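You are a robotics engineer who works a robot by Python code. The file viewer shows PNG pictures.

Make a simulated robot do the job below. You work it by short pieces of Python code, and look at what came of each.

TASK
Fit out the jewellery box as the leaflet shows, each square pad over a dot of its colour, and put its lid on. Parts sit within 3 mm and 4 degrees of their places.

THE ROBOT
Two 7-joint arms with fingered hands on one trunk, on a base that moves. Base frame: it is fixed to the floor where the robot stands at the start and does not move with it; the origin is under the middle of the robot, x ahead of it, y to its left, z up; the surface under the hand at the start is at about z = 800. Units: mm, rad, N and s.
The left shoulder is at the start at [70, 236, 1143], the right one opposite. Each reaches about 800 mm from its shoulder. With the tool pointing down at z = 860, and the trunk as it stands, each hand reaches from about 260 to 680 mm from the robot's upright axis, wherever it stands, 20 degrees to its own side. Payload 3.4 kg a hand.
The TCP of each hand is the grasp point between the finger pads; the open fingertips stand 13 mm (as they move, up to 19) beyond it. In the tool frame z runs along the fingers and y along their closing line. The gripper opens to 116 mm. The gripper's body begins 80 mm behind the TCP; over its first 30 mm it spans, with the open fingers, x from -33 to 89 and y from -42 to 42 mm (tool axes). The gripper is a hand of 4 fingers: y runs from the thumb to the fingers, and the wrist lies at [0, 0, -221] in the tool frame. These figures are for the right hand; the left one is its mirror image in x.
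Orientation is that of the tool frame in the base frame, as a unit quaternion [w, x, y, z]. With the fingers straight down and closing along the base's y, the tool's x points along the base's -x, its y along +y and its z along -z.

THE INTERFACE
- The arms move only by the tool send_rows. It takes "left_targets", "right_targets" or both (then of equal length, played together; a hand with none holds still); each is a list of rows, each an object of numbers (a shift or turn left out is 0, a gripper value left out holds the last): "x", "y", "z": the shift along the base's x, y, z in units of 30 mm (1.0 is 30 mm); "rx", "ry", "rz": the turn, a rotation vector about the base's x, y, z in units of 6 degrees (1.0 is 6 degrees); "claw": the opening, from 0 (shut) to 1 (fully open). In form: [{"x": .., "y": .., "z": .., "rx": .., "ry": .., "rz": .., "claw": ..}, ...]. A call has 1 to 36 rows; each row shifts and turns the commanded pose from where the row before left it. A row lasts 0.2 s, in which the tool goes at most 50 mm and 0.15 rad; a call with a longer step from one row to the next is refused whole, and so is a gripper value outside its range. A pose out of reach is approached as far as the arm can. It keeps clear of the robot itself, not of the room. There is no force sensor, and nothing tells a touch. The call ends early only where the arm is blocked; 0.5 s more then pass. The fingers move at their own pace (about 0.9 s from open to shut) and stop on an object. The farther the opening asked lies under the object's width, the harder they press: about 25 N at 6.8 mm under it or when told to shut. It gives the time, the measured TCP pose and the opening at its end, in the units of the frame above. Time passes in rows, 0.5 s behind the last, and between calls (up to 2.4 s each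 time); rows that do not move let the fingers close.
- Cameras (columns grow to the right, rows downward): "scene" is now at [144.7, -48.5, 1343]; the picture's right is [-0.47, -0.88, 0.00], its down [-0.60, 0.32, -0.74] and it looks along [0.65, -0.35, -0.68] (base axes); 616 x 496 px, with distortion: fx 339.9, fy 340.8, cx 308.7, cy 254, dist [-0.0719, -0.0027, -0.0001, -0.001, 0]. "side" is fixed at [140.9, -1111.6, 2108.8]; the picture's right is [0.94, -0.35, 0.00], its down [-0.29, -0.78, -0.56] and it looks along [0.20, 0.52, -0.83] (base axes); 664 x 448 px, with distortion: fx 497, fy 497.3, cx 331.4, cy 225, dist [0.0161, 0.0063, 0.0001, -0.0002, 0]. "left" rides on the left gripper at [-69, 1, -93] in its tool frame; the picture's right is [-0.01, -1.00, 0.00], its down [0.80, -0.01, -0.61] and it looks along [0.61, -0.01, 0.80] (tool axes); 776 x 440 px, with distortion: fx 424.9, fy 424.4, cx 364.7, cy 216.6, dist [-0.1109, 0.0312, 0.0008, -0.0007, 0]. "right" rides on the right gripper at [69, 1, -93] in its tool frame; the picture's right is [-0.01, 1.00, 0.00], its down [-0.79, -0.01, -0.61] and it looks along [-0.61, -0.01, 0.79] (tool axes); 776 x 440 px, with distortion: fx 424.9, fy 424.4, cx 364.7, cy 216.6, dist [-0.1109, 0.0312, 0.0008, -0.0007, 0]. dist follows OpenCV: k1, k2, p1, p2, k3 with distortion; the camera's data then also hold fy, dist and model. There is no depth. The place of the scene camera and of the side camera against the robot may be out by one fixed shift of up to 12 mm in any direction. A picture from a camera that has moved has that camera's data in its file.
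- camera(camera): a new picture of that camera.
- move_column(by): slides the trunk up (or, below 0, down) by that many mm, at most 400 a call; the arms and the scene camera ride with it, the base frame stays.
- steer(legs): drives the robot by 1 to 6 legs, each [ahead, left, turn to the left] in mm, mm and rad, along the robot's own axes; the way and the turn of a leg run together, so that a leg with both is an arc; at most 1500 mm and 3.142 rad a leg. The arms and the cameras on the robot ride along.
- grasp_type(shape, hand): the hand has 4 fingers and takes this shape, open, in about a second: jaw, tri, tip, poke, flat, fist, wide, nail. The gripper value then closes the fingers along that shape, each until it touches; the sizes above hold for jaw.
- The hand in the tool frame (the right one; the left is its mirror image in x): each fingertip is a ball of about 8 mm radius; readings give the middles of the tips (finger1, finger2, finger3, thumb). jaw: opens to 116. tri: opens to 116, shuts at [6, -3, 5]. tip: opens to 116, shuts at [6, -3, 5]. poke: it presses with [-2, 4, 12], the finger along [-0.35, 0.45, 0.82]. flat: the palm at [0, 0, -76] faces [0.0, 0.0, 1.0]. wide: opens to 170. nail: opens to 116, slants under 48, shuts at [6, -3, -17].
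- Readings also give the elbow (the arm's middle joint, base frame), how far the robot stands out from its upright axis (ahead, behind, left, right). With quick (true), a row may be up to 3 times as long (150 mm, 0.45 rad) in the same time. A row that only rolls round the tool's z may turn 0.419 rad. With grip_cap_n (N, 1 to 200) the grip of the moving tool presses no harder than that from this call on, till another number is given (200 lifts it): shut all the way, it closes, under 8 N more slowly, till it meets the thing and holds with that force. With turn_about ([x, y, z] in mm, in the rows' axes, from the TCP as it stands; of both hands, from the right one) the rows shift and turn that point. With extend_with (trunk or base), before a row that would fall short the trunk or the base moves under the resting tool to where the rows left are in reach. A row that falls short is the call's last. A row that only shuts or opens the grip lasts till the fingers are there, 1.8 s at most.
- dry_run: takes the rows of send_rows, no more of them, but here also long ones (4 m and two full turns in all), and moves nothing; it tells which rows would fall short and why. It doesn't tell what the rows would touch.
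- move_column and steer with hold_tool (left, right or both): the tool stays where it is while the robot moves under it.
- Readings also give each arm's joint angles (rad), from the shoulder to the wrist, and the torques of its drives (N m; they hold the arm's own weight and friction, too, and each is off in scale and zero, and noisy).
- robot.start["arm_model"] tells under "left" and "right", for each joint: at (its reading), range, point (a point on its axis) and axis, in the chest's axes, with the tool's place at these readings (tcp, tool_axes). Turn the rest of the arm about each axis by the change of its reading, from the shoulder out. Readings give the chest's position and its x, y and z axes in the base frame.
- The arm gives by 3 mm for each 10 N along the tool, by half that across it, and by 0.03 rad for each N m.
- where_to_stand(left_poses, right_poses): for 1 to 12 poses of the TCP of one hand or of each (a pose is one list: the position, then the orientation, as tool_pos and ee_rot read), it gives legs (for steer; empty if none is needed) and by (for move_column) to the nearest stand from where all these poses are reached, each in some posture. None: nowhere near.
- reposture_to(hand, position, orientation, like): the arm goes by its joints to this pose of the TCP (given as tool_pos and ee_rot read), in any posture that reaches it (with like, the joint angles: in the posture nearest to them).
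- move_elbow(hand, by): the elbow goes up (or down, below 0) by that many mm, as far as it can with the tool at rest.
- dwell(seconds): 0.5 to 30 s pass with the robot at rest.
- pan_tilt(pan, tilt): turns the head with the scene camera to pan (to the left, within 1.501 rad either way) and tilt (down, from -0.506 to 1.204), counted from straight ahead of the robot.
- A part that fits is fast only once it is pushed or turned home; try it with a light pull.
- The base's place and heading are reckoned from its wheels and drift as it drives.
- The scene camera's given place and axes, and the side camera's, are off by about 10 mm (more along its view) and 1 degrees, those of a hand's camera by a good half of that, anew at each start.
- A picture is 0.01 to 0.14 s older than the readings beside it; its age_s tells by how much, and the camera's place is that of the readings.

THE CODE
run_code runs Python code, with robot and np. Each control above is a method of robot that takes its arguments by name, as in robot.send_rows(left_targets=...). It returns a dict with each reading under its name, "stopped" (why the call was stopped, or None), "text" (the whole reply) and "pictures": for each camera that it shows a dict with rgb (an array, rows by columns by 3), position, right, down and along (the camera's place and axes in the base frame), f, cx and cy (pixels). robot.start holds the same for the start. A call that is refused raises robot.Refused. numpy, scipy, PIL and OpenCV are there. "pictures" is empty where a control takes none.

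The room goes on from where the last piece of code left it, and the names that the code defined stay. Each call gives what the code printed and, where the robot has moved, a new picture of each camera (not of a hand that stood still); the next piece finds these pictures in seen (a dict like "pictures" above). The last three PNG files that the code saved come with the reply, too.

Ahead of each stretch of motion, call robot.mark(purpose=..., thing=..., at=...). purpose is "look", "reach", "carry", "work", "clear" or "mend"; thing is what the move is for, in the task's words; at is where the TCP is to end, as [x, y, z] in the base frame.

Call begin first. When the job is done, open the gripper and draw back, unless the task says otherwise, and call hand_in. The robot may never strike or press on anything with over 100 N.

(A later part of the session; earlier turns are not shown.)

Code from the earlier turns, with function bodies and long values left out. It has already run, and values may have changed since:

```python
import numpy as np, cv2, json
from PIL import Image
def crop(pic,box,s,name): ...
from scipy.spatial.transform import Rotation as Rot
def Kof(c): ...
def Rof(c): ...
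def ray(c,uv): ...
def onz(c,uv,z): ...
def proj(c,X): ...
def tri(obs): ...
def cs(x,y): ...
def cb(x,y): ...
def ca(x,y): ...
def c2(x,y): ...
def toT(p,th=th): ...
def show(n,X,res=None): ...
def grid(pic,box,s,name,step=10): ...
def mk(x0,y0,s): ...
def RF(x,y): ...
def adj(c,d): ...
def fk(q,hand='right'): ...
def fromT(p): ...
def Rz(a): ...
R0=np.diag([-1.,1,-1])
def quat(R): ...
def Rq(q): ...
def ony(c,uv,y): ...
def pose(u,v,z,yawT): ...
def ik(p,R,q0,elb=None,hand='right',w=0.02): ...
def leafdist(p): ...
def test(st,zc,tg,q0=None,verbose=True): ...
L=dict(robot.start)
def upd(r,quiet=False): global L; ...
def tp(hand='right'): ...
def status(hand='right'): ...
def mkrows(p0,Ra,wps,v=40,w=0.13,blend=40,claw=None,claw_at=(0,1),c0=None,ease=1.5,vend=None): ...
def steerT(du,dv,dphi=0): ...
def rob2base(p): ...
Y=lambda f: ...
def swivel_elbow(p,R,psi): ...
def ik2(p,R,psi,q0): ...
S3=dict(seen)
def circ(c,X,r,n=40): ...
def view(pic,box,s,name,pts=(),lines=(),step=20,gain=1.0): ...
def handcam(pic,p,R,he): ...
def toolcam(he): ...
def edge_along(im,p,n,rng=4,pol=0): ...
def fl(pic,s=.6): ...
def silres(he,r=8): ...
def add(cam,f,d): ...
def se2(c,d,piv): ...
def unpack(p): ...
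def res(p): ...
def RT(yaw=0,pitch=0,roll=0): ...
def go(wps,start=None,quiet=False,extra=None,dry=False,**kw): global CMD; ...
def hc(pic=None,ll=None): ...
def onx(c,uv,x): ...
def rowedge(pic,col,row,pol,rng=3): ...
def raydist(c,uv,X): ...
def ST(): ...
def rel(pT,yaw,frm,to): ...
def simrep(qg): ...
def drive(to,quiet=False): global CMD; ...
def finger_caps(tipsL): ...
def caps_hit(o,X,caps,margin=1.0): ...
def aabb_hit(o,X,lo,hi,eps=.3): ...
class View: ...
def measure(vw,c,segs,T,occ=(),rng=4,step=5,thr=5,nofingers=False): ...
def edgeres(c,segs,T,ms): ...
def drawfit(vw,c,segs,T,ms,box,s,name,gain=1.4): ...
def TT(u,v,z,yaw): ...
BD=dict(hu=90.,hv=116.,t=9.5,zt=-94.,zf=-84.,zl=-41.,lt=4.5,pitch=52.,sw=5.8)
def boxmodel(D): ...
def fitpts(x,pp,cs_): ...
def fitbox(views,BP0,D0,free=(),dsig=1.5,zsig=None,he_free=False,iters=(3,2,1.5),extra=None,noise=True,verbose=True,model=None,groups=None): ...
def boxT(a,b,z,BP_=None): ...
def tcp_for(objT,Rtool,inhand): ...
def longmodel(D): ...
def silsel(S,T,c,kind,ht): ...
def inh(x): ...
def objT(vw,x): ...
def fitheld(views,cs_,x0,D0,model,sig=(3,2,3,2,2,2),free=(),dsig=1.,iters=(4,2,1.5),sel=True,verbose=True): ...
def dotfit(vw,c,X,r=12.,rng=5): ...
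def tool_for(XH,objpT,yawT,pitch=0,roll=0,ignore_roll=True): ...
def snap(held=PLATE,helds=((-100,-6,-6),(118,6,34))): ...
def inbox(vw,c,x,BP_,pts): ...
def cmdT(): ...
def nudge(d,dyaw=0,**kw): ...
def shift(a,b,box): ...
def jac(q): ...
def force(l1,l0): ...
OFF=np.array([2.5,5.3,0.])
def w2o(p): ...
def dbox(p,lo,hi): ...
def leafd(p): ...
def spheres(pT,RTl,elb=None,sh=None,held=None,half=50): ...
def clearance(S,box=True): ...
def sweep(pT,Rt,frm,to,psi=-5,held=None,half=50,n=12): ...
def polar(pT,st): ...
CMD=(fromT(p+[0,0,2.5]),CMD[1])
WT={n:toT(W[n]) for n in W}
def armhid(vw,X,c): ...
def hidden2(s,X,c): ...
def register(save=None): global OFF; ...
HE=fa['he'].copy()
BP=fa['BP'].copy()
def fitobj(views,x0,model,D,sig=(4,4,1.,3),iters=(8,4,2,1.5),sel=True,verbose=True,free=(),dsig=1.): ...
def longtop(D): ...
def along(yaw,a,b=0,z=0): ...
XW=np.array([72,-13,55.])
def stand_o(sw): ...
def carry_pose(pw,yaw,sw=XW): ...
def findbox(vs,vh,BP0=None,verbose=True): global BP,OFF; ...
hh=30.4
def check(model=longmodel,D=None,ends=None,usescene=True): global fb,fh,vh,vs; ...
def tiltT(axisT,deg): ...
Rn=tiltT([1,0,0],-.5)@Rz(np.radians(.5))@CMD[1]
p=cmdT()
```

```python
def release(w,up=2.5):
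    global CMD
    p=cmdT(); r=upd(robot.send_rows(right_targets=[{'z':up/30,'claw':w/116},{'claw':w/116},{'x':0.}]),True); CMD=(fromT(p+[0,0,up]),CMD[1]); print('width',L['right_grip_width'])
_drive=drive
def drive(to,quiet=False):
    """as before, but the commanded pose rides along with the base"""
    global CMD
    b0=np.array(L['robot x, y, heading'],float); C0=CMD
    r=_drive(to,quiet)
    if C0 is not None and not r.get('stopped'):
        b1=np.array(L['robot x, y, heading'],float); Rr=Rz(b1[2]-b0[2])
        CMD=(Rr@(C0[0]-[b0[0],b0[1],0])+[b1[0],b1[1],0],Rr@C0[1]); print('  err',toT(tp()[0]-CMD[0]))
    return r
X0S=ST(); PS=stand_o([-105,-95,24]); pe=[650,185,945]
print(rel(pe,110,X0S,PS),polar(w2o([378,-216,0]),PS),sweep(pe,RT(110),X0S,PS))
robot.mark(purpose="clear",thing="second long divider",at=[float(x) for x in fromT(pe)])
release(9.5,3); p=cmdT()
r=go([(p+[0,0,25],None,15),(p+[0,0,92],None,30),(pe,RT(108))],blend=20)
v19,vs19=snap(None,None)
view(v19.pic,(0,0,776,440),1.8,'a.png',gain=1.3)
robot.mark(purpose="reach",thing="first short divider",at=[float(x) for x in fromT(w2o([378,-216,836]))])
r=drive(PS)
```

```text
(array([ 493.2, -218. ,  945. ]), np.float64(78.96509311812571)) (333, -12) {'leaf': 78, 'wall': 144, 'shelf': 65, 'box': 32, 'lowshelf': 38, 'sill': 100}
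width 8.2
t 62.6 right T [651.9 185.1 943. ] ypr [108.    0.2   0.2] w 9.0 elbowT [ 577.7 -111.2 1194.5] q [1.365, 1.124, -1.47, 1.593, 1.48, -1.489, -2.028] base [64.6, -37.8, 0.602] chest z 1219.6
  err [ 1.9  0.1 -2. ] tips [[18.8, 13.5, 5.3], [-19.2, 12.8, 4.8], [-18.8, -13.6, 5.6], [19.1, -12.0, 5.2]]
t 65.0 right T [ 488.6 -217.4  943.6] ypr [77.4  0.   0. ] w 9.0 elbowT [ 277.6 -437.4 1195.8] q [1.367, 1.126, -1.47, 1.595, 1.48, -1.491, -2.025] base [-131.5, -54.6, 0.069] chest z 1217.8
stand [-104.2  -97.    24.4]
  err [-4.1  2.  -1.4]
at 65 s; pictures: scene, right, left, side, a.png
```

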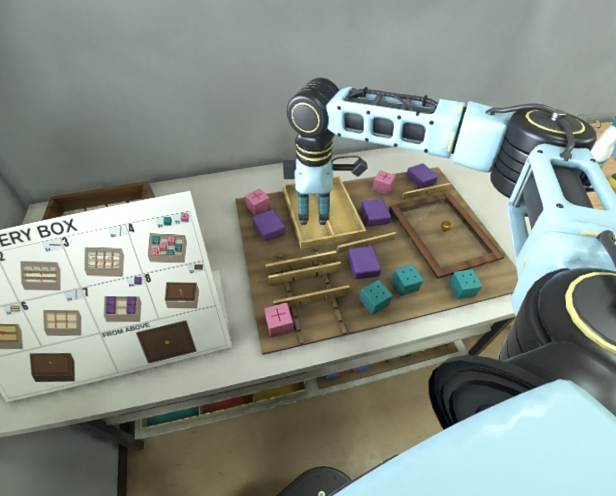

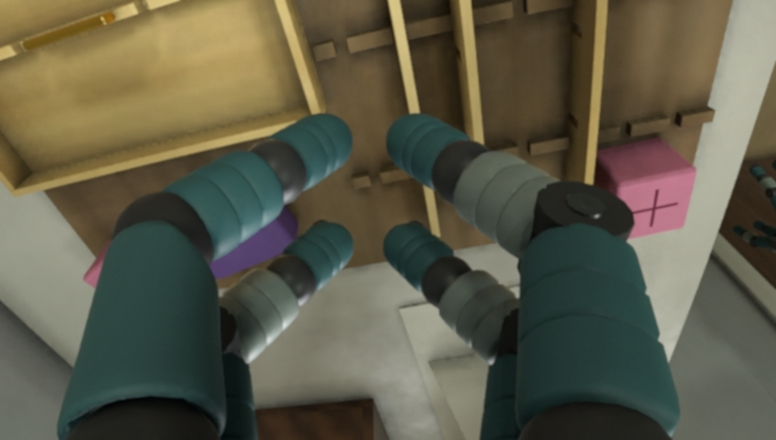

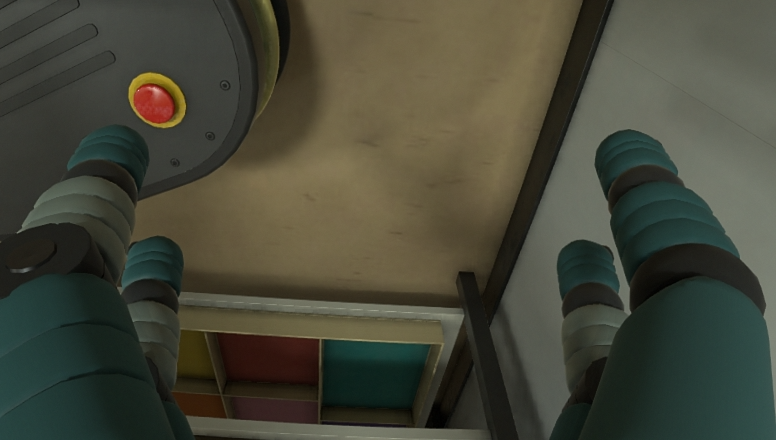

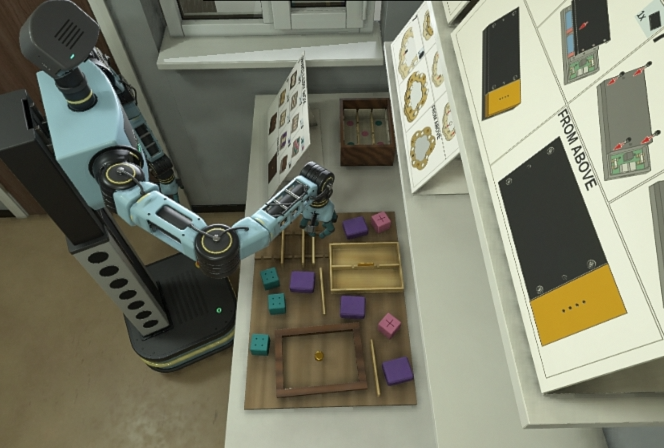

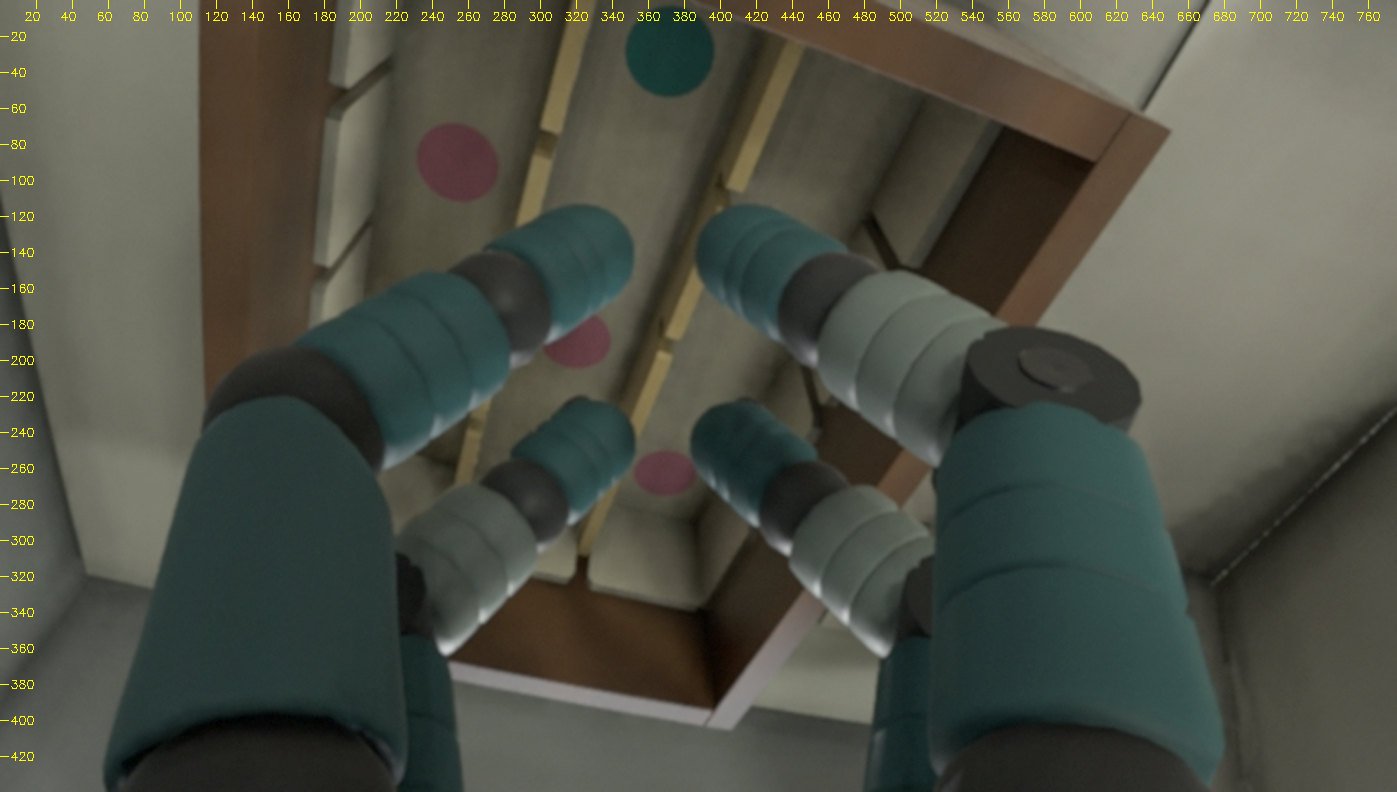

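```python
def rebase():
    """xy and heading from the readings, height and tilt from the chain of commands"""
    global CMD
    p,R=tp()
    if CMD is None: CMD=(p,R); return
    d=Rot.from_matrix(R@CMD[1].T).as_rotvec(); CMD=(np.array([p[0],p[1],CMD[0][2]]),Rz(d[2])@CMD[1])
CMD=(CMD[0]-[0,0,1.4],CMD[1]); rebase()
_drive2=drive
def drive(to,quiet=False):
    r=_drive2(to,quiet); rebase(); return r
def snap(held=None,helds=None):
    h=robot.camera(camera='right')['pictures']['right']; s=robot.camera(camera='scene')['pictures']['scene']
    ll=dict(L)
    if CMD is not None and np.linalg.norm(tp()[0]-CMD[0])<4.5: ll['right_tool_pos']=list(CMD[0])
    return View(h,ll,held=held),View(s,ll,'scene',held=helds)
tc=toolcam(HE)
for nm,uv in dict(tip=(417,143),dip=(466,173),pip=(583,243)).items(): print(nm,onx(tc,uv,19))
vs20=register()
SD=dict(hl=78.8,h=30.4,ht=2.47)
def shortmodel(D):
    hl,h,ht=D['hl'],D['h'],D['ht']; S=[]
    for s in(1,-1):
        S.append(((-hl+1,s*ht,0),(hl-1,s*ht,0),(0,-s,0))); S.append(((-hl+2,s*ht,-h),(hl-2,s*ht,-h),None))
        for e in(1,-1): S.append(((e*hl,s*ht,-2),(e*hl,s*ht,-h+3),None))
    for e in(1,-1): S.append(((e*hl,-ht,0),(e*hl,ht,0),(-e,0,0)))
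    return S,[]
c3=w2o((WT['S3l']+WT['S3r'])/2); y3=90+OFF[2]; print(c3)
robot.mark(purpose="reach",thing="first short divider",at=[float(x) for x in fromT(c3+[0,-26,0])])
pre=c3+along(y3,-26); pre[2]=864
r=go([(pre,RT(y3))],v=22)
vh,vs=snap()
fo=fitobj([vh],[c3[0],c3[1],840,y3],shortmodel,SD,sig=(4,4,.3,3),iters=(12,6,3,1.5))
drawfit(vh,fo['cam'],fo['S'],TT(*fo['x']),fo['MS'][0],(200,0,620,440),2.5,'a.png',1)
```

```text
tip [19.  13.2  3.3]
dip [ 19.   23.5 -12. ]
pip [ 19.   41.9 -37.8]
OFF [-4.86, -3.16, 0.24, 3.15] 180 mad 0.18
[ 466.4 -190.7  837.6]
t 66.6 right T [ 469.  -217.9  863.8] ypr [90.2  0.1  0.2] w 9.0 elbowT [ 272.9 -438.8 1168.5] q [1.215, 1.119, -1.524, 1.614, 1.401, -1.307, -2.204] base [-131.5, -54.6, 0.069] chest z 1219.7
  err [ 2.4 -1.2 -0.2] tips [[18.8, 13.5, 5.3], [-19.2, 12.8, 4.8], [-18.8, -13.6, 5.6], [19.1, -12.0, 5.2]]
obj [467.62, -190.67, 840.16, 90.34] [160] [0.21]
at 67 s; pictures: scene, right, side, a.png
```

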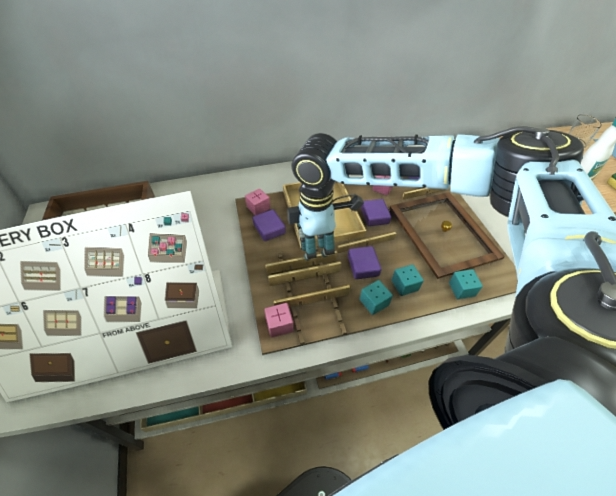

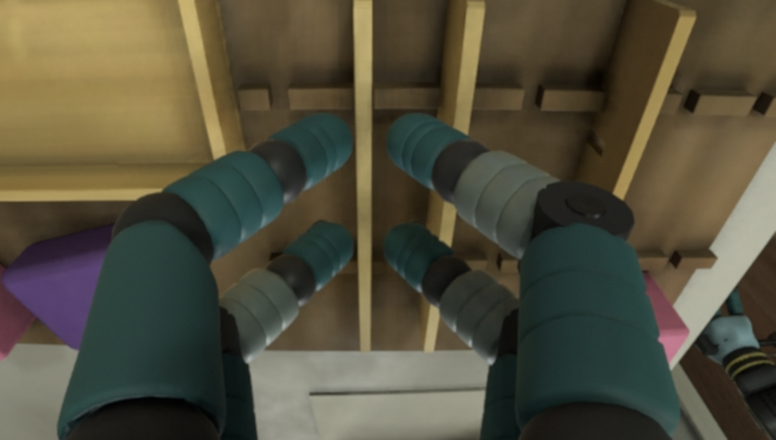

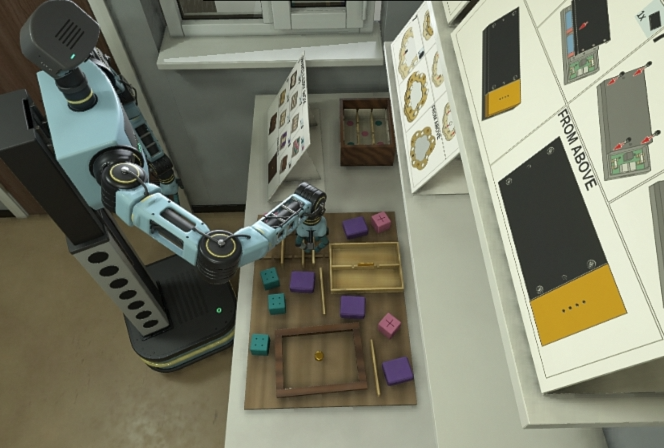

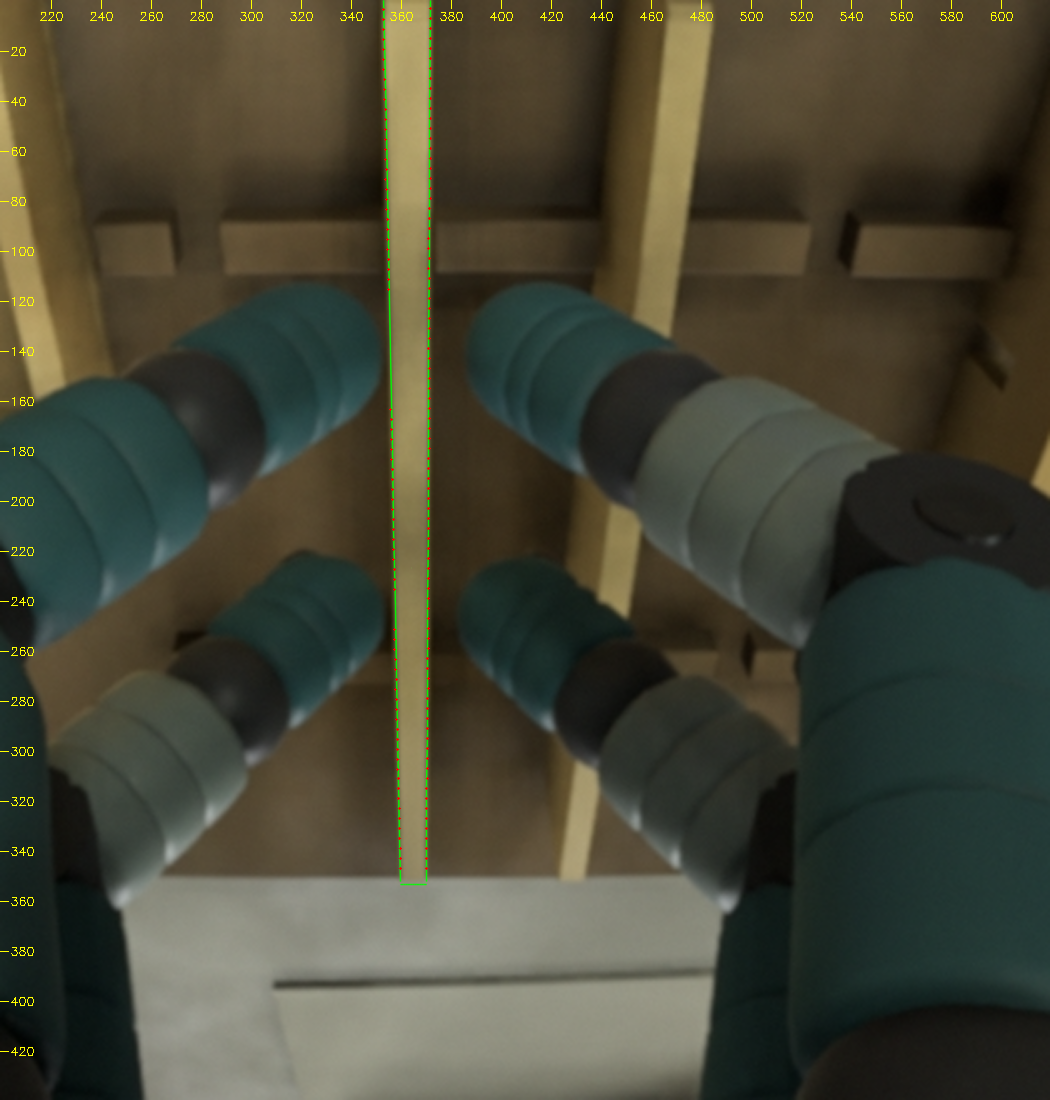

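```python
def shortmodel(D):
    hl,h,ht=D['hl'],D['h'],D['ht']; S=[]
    for s in(1,-1):
        S.append(((-hl+1,s*ht,0),(hl-1,s*ht,0),None)); S.append(((-hl+2,s*ht,-h),(hl-2,s*ht,-h),None))
        for e in(1,-1): S.append(((e*hl,s*ht,-2),(e*hl,s*ht,-h+3),None))
    for e in(1,-1): S+= [((e*hl,-ht,0),(e*hl,ht,0),None)]*4
    return S,[]
fo=fitobj([vh],fo['x'],shortmodel,SD,sig=(4,4,.3,3),iters=(3,2,1.5))
def rebase():
    global CMD
    p,R=tp()
    if CMD is None: CMD=(p,R); return
    d=Rot.from_matrix(R@CMD[1].T).as_rotvec(); CMD=(np.array([(p[0]+CMD[0][0])/2,(p[1]+CMD[0][1])/2,CMD[0][2]]),Rz(d[2]/2)@CMD[1])
x=fo['x']; g=np.array([x[0],x[1],837.4])+along(x[3],-26,-.3)
r=go([(g+[0,0,16],RT(x[3])),(g,RT(x[3]))],v=9,blend=3,extra=[{'x':0.},{'claw':0.}])
vh,vs=snap()
XH=np.array([-26,.2,-3.,0,0,0]); fh=fitheld([vh],[vh.cam()],XH,SD,shortmodel,sig=(3,2,.3,2,.1,2))
drawfit(vh,vh.cam(),fh['S'][0],objT(vh,fh['x']),fh['MS'][0],(200,0,620,440),2.,'a.png',1)
view(vs.pic,(250,215,370,310),10,'b.png')
```

```text
obj [467.63, -192.18, 840.3, 90.34] [163] [0.22]
t 68.9 right T [ 469.4 -219.6  837.4] ypr [90.   0.1  0.2] w 2.7 elbowT [ 275.6 -431.2 1158.7] q [1.168, 1.091, -1.536, 1.567, 1.381, -1.251, -2.213] base [-131.5, -54.6, 0.069] chest z 1219.7
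  err [ 1.3 -1.4  0. ] tips [[18.7, 7.4, 3.6], [-19.1, 8.2, 3.9], [-19.7, -6.7, 3.5], [18.0, -7.2, 2.7]]
held [-26.35, 1.06, -3.21, 0.66, 0.03, -0.15] {} [176] [0.27]
at 69 s; pictures: scene, right, side, a.png, b.png
```

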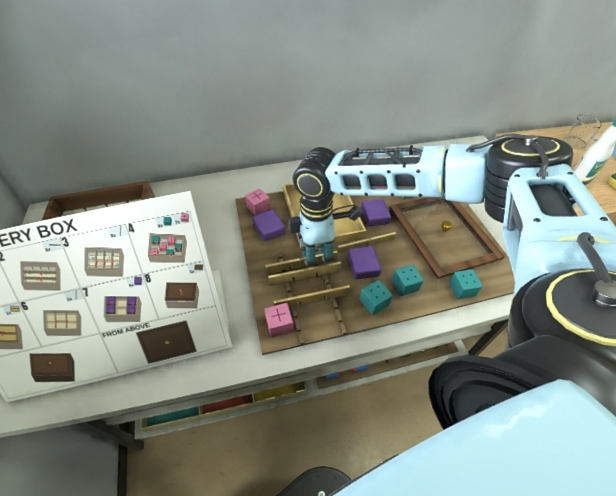

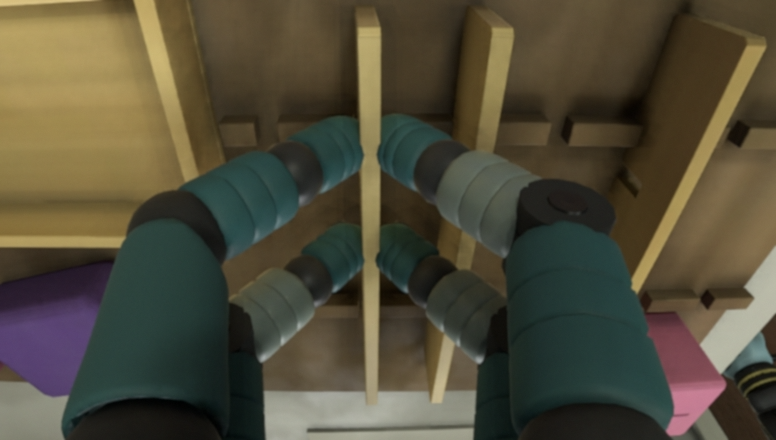

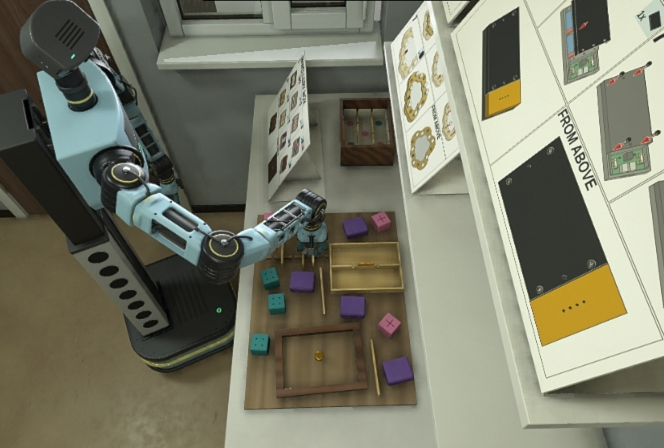

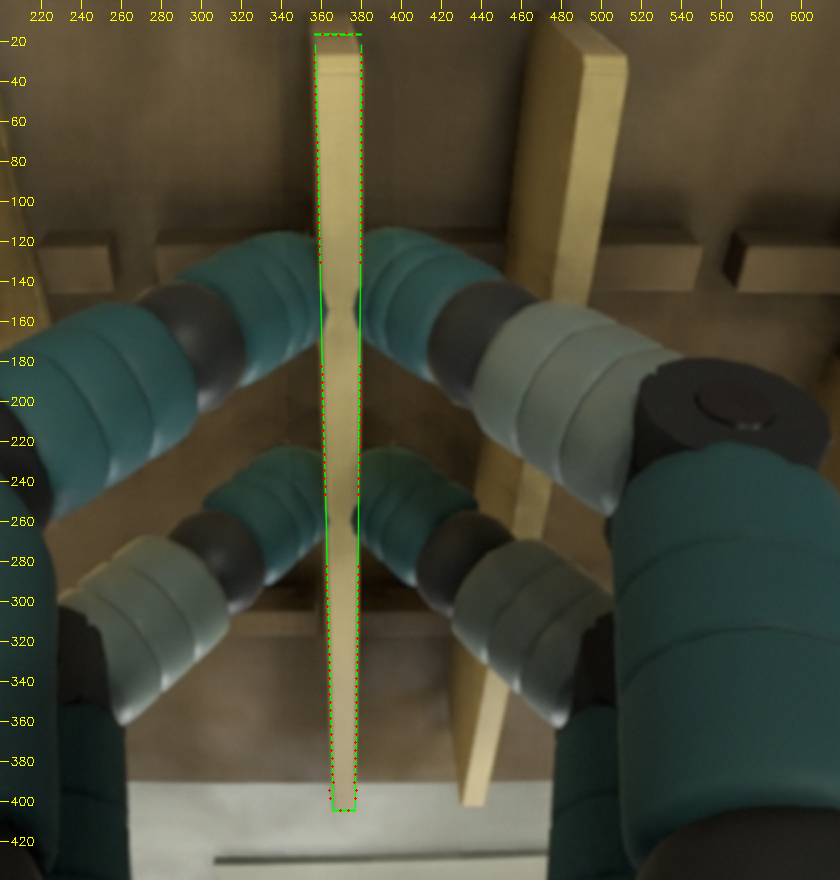

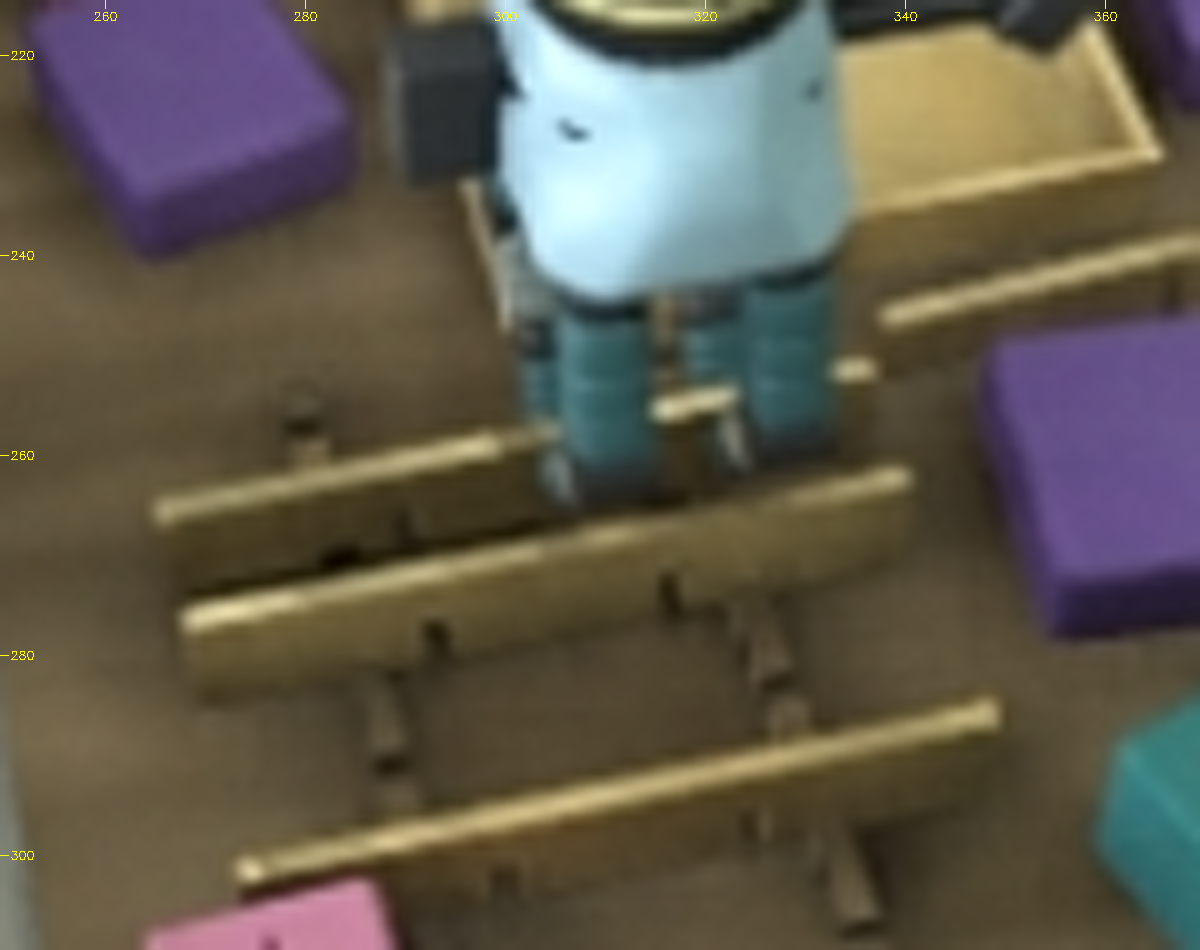

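```python
a=view(vh.pic,(345,0,525,60),7,None); b=view(vh.pic,(345,370,525,430),7,None); c_=view(vh.pic,(596,0,776,90),7,None)
Image.fromarray(np.vstack([a,b,c_])).save('a.png')
tcv=toolcam(HE)
def ontz(uv,z): d=ray(tcv,uv)[0];p=tcv['position'];return p+d*(z-p[2])/d[2]
for z in (-4,-3,-2,-1): print(z,[ontz((368.5,r_),z)[0].round(1) for r_ in (7.5,26.3,36,404.5)],ontz((368.5,7.5),z+30.4)[0].round(1))
```

```text
-4 [np.float64(54.5), np.float64(50.6), np.float64(48.6), np.float64(-103.4)] 48.9
-3 [np.float64(54.3), np.float64(50.4), np.float64(48.4), np.float64(-105.2)] 48.7
-2 [np.float64(54.1), np.float64(50.2), np.float64(48.1), np.float64(-107.0)] 48.5
-1 [np.float64(53.9), np.float64(50.0), np.float64(47.9), np.float64(-108.9)] 48.3
at 69 s; pictures: a.png
```

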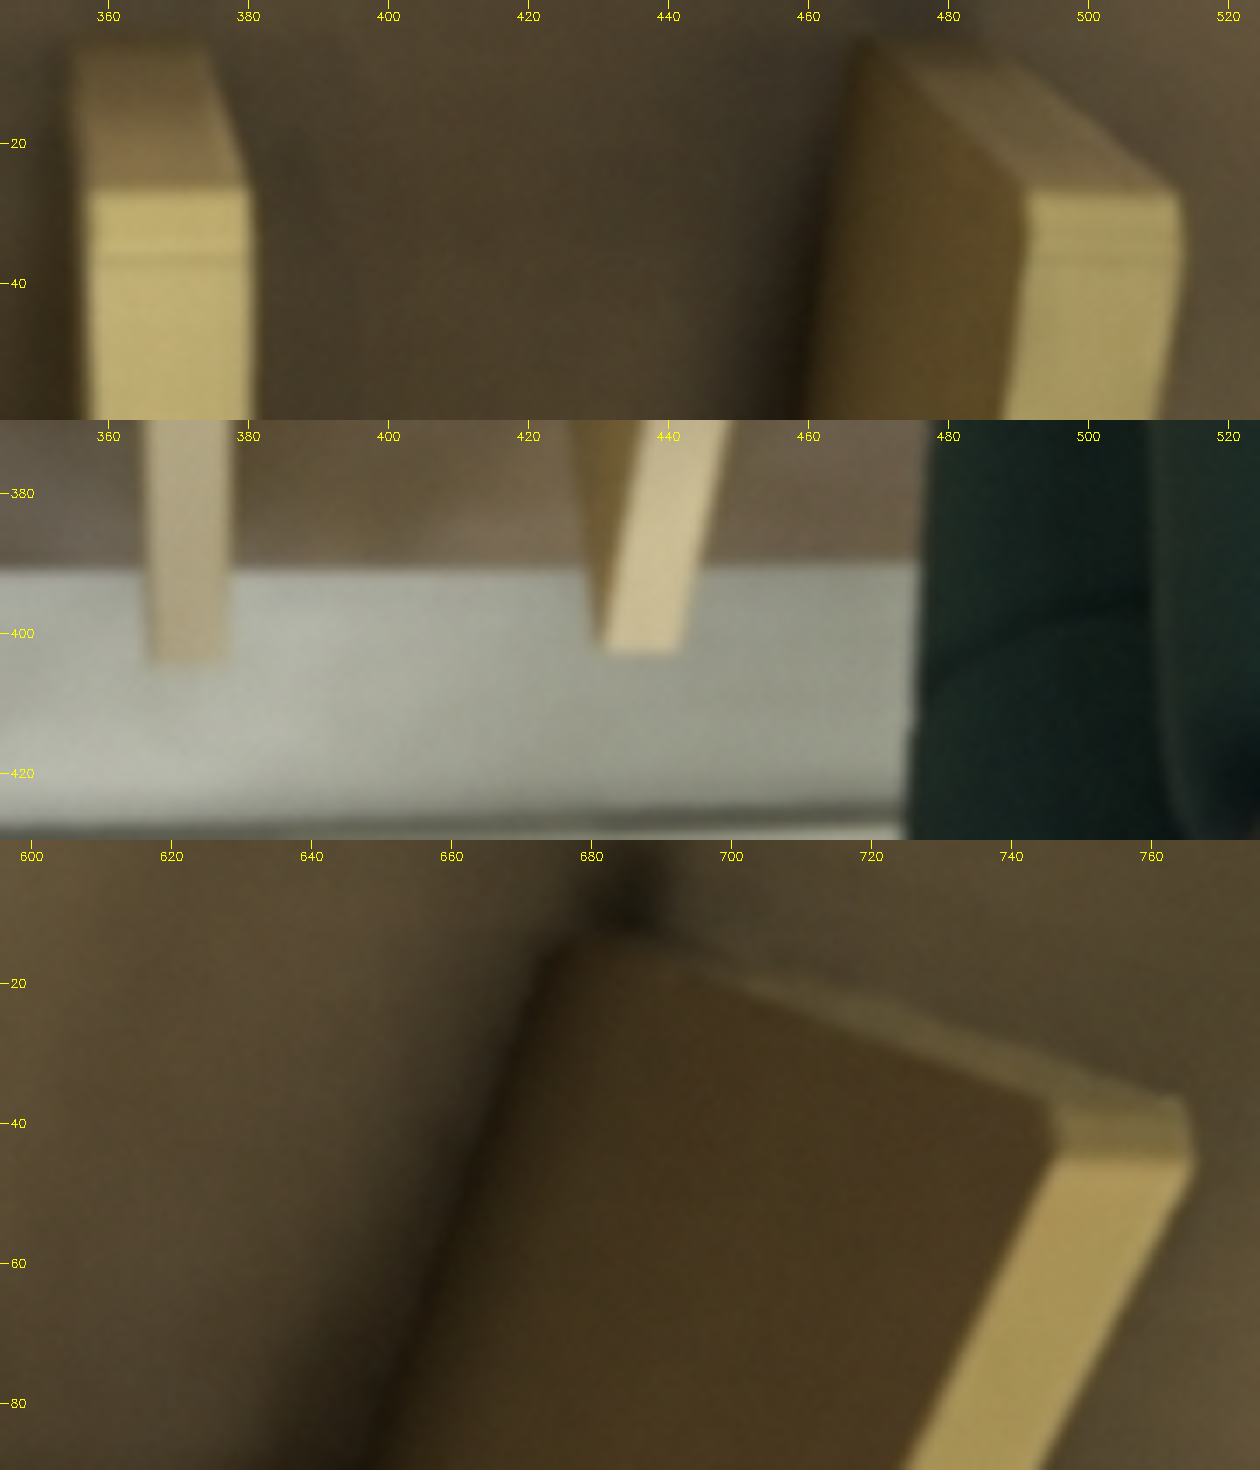

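```python
SD=dict(hl=78.5,h=30.4,ht=2.47,c=1.7)
def shortmodel(D):
    hl,h,ht,c=D['hl'],D['h'],D['ht'],D['c']; S=[]
    for s in(1,-1):
        S.append(((-hl+3,s*ht,0),(hl-3,s*ht,0),None)); S.append(((-hl+3,s*ht,-h),(hl-3,s*ht,-h),None))
        for e in(1,-1): S.append(((e*hl,s*ht,-3),(e*hl,s*ht,-h+3),None))
    S+=[((hl-c,-ht,0),(hl-c,ht,0),None)]*4+[((-hl-.3,-ht,0),(-hl-.3,ht,0),(1,0,0))]*3
    return S,[]
XH=np.array([-28.4,1,-3.,0.6,0,0]); fh=fitheld([vh],[vh.cam()],XH,SD,shortmodel,sig=(3,2,1,2,.1,2)); XH=fh['x'].copy()
pc,yc=carry_pose([622,284,950],0); print(pc,yc,polar(pc,ST()))
HL=[(x_,0,z_) for x_ in(-108,-60,50) for z_ in(0,28)]
print(sweep(pc,RT(yc),ST(),stand_o(XW),held=HL))
robot.mark(purpose="carry",thing="first short divider",at=[float(x) for x in fromT([626,297,838])])
p=cmdT()
wp=[(p+[0,0,52],CMD[1],18),(p+[10,20,105],RT(70),30),(pc,RT(yc))]
go(wp,dry=True,v=35,blend=25,w=.14)
r=go(wp,v=35,blend=25,w=.14)
r=drive(stand_o(XW))
HELD=((-110,-4.5,-5),(54,4.5,32)),((-112,-6,-6),(56,6,34))
vh,vs=snap(*HELD); vh=View(vh.pic,L,held=HELD[0])
fb=findbox(vs,vh); print(OFF)
fh=fitheld([vh],fb['cams'][1:],XH,SD,shortmodel,sig=(3,2,1,2,.3,2))
SE=[(78.5,0,0),(78.5,0,-30.4),(-78.5,0,0),(-78.5,0,-30.4)]
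print(inbox(vh,fb['cams'][1],fh['x'],fb['BP'],SE))
drawfit(vh,fb['cams'][1],fb['S'],TT(*fb['BP']),fb['MS'][1],(0,0,776,440),1.8,'a.png')
```

```text
held [-28.43, 1.09, -3.26, 0.65, 0.06, -0.05] {} [161] [0.26]
[ 520.4 -121.9  950. ] -30.64659121359732 (494, -5)
{'leaf': 6, 'wall': 118, 'shelf': 67, 'box': 20, 'lowshelf': 38, 'sill': 100}
20 every row is in reach
t 73.6 right T [ 521.7 -123.4  949.1] ypr [-30.7   0.1   0.2] w 2.8 elbowT [ 313.4 -351.9 1183.1] q [1.368, 0.78, -1.407, 1.292, 1.428, -1.548, -0.108] base [-131.5, -54.6, 0.069] chest z 1219.6
  err [ 1.4 -1.5 -0.9] tips [[18.7, 7.4, 3.6], [-19.1, 8.2, 3.9], [-19.7, -6.7, 3.5], [18.0, -7.2, 2.7]]
t 75.9 right T [621.3 284.7 948.1] ypr [ 0.   0.1 -0. ] w 2.5 elbowT [ 559.5  -16.8 1182. ] q [1.368, 0.778, -1.407, 1.29, 1.428, -1.548, -0.11] base [58.4, -30.4, 0.605] chest z 1220.7
stand [65.3 -8.1 55.1]
  err [ 6.3 -4.7 -1.9]
box [[656.77, 244.46, 897.18, -0.84]] {} n [98, 290] mad [0.13, 0.21]
[ 3.7  3.9 -0.1]
held [-28.06, 0.92, -4.78, 0.35, 0.43, 0.05] {} [170] [0.39]
[[ 70.5  42.7  54.8]
 [ 70.2  42.7  24.4]
 [-86.5  39.4  56.4]
 [-86.8  39.5  26. ]]
at 76 s; pictures: scene, right, left, side, a.png
```

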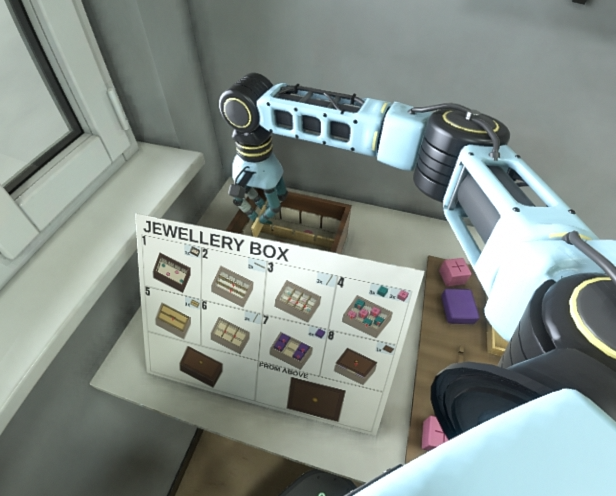

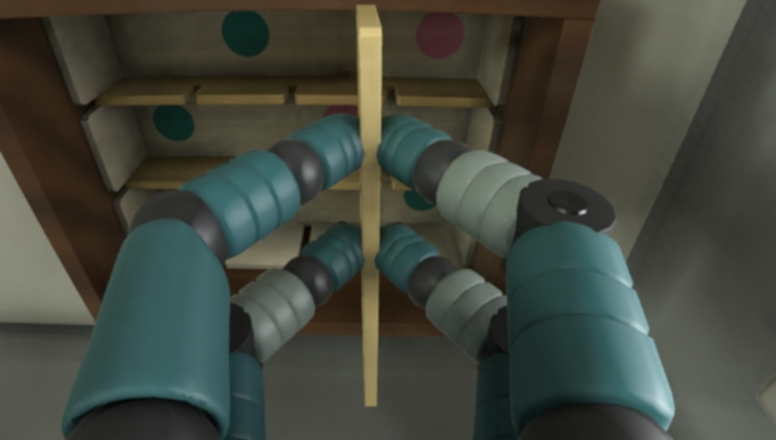

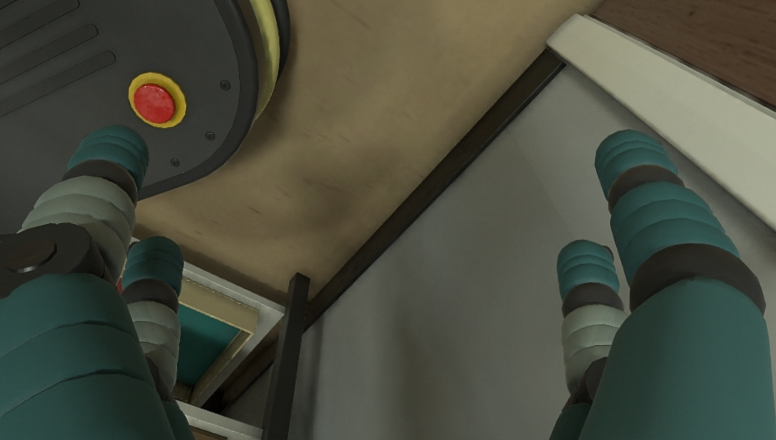

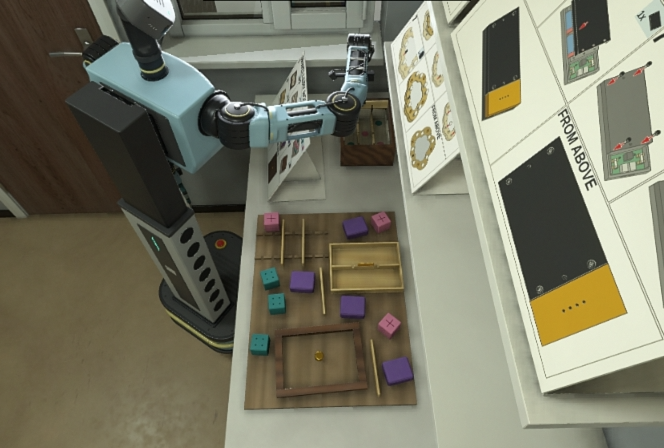

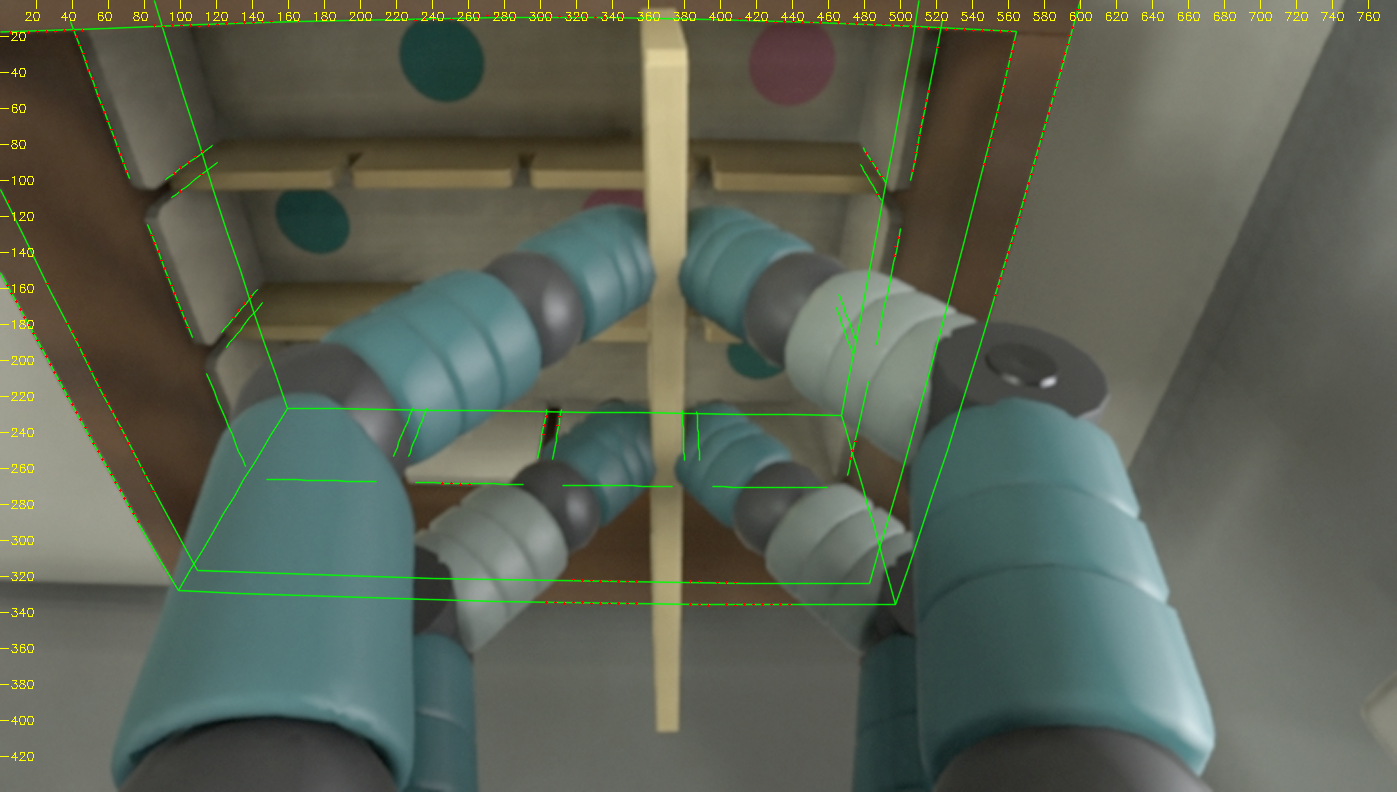

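```python
sdn=robot.camera(camera='side')['pictures']['side']
print('leaflet top',shift(S3['side'],sdn,(285,45,315,95)),'leaflet foot',shift(S3['side'],sdn,(262,175,330,207)),'box',shift(S3['side'],sdn,(335,152,398,172)))
S_=spheres(np.array(pc),Rz(np.radians(yc))@R0,held=HL); print(sorted([(round(leafd(p_)-r_),p_.round(0).tolist()) for p_,r_ in S_])[:3])
Image.fromarray(np.hstack([view(S3['side'],(250,40,410,220),4,None),view(sdn,(250,40,410,220),4,None)])).save('a.png')
```

```text
leaflet top [0.09000000357627869, 0.009999999776482582] leaflet foot [0.05000000074505806, -0.10999999940395355] box [-0.25, -0.33000001311302185]
[(49, [458.0, -85.0, 1050.0]), (74, [520.0, -122.0, 1055.0]), (85, [520.0, -122.0, 1115.0])]
at 76 s; pictures: a.png
```

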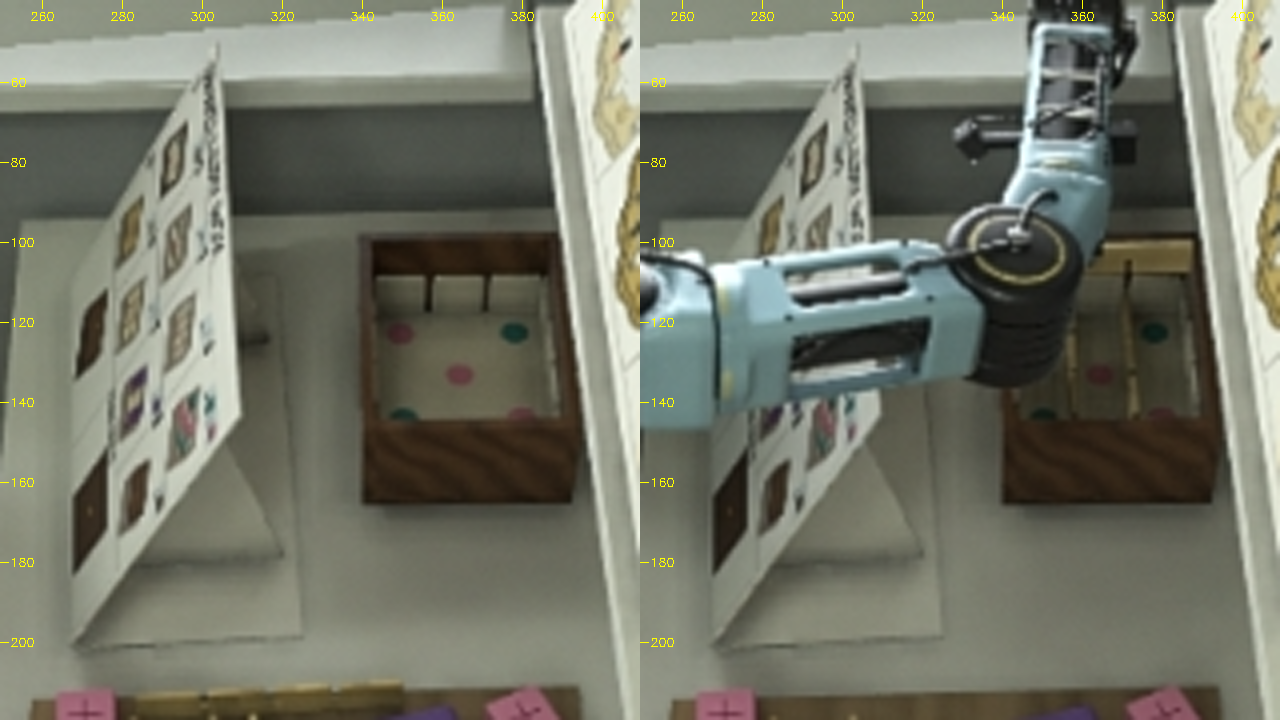

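```python
def rebase():
    global CMD
    p,R=tp()
    if CMD is None: CMD=(p,R); return
    d=Rot.from_matrix(R@CMD[1].T).as_rotvec(); CMD=(np.array([p[0],p[1],CMD[0][2]]),Rz(d[2])@CMD[1])
rebase()
def psi_now():
    p,R,pts=fk(L['right_joint angles']); ps=np.radians(np.arange(-90,91,3)); return float(np.degrees(ps[np.argmin([np.linalg.norm(swivel_elbow(p,R,a)-pts[3]) for a in ps])]))
def safedrive(to,held=None,half=50):
    d=sweep(cmdT(),CMD[1],ST(),to,psi=psi_now(),held=held,half=half,n=25); print('sweep',d)
    assert d['leaf']>=25 and d['box']>=12 and d['wall']>=40 and d['shelf']>=25 and d['lowshelf']>=20 and d['sill']>=20,'sweep too tight'
    return drive(to)
XH=np.array([-28.3,1.0,-3.8,.45,.2,0]); b0=52.16
w0=tool_for(XH,boxT(0,b0,hh+6),BP[3])
r=go([w0],v=12)
def checkS(): 
    global fb,fh,vh,vs
    vh,vs=snap(*HELD); fb=fitbox([vs,vh],BP,BD,iters=(6,3,2,1.5),zsig=.7)
    fh=fitheld([vh],fb['cams'][1:],XH,SD,shortmodel,sig=(3,2,1,2,.3,2))
    E_=inbox(vh,fb['cams'][1],fh['x'],fb['BP'],SE); print(E_,L['right_joint torques']); return E_
E_=checkS()
a=view(vh.pic,(300,0,440,150),4,None,gain=1.3);b=view(vh.pic,(300,290,440,440),4,None,gain=1.3);Image.fromarray(np.hstack([a,b])).save('a.png')
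```

```text
t 77.3 right T [627.2 294.5 929. ] ypr [-1.4  0.   0. ] w 2.5 elbowT [ 549.4   -2.2 1172.5] q [1.344, 0.714, -1.412, 1.178, 1.408, -1.511, -0.131] base [58.5, -30.5, 0.605] chest z 1220.7
  err [-2.  -1.8 -0.7] tips [[18.7, 7.4, 3.6], [-19.1, 8.2, 3.9], [-19.7, -6.7, 3.5], [19.8, -7.2, 4.0]]
box [[657.1, 244.99, 897.79, -0.79]] {} n [81, 237] mad [0.24, 0.18]
held [-27.96, 0.93, -4.69, 0.38, 0.62, 0.05] {} [171] [0.33]
[[ 77.9  51.2  35.7]
 [ 77.5  51.2   5.3]
 [-79.1  51.8  37.4]
 [-79.4  51.8   7.1]] [9.46, 1.23, 5.04, 0.67, -0.03, 0.03, 0.06]
at 77 s; pictures: scene, right, side, a.png
```

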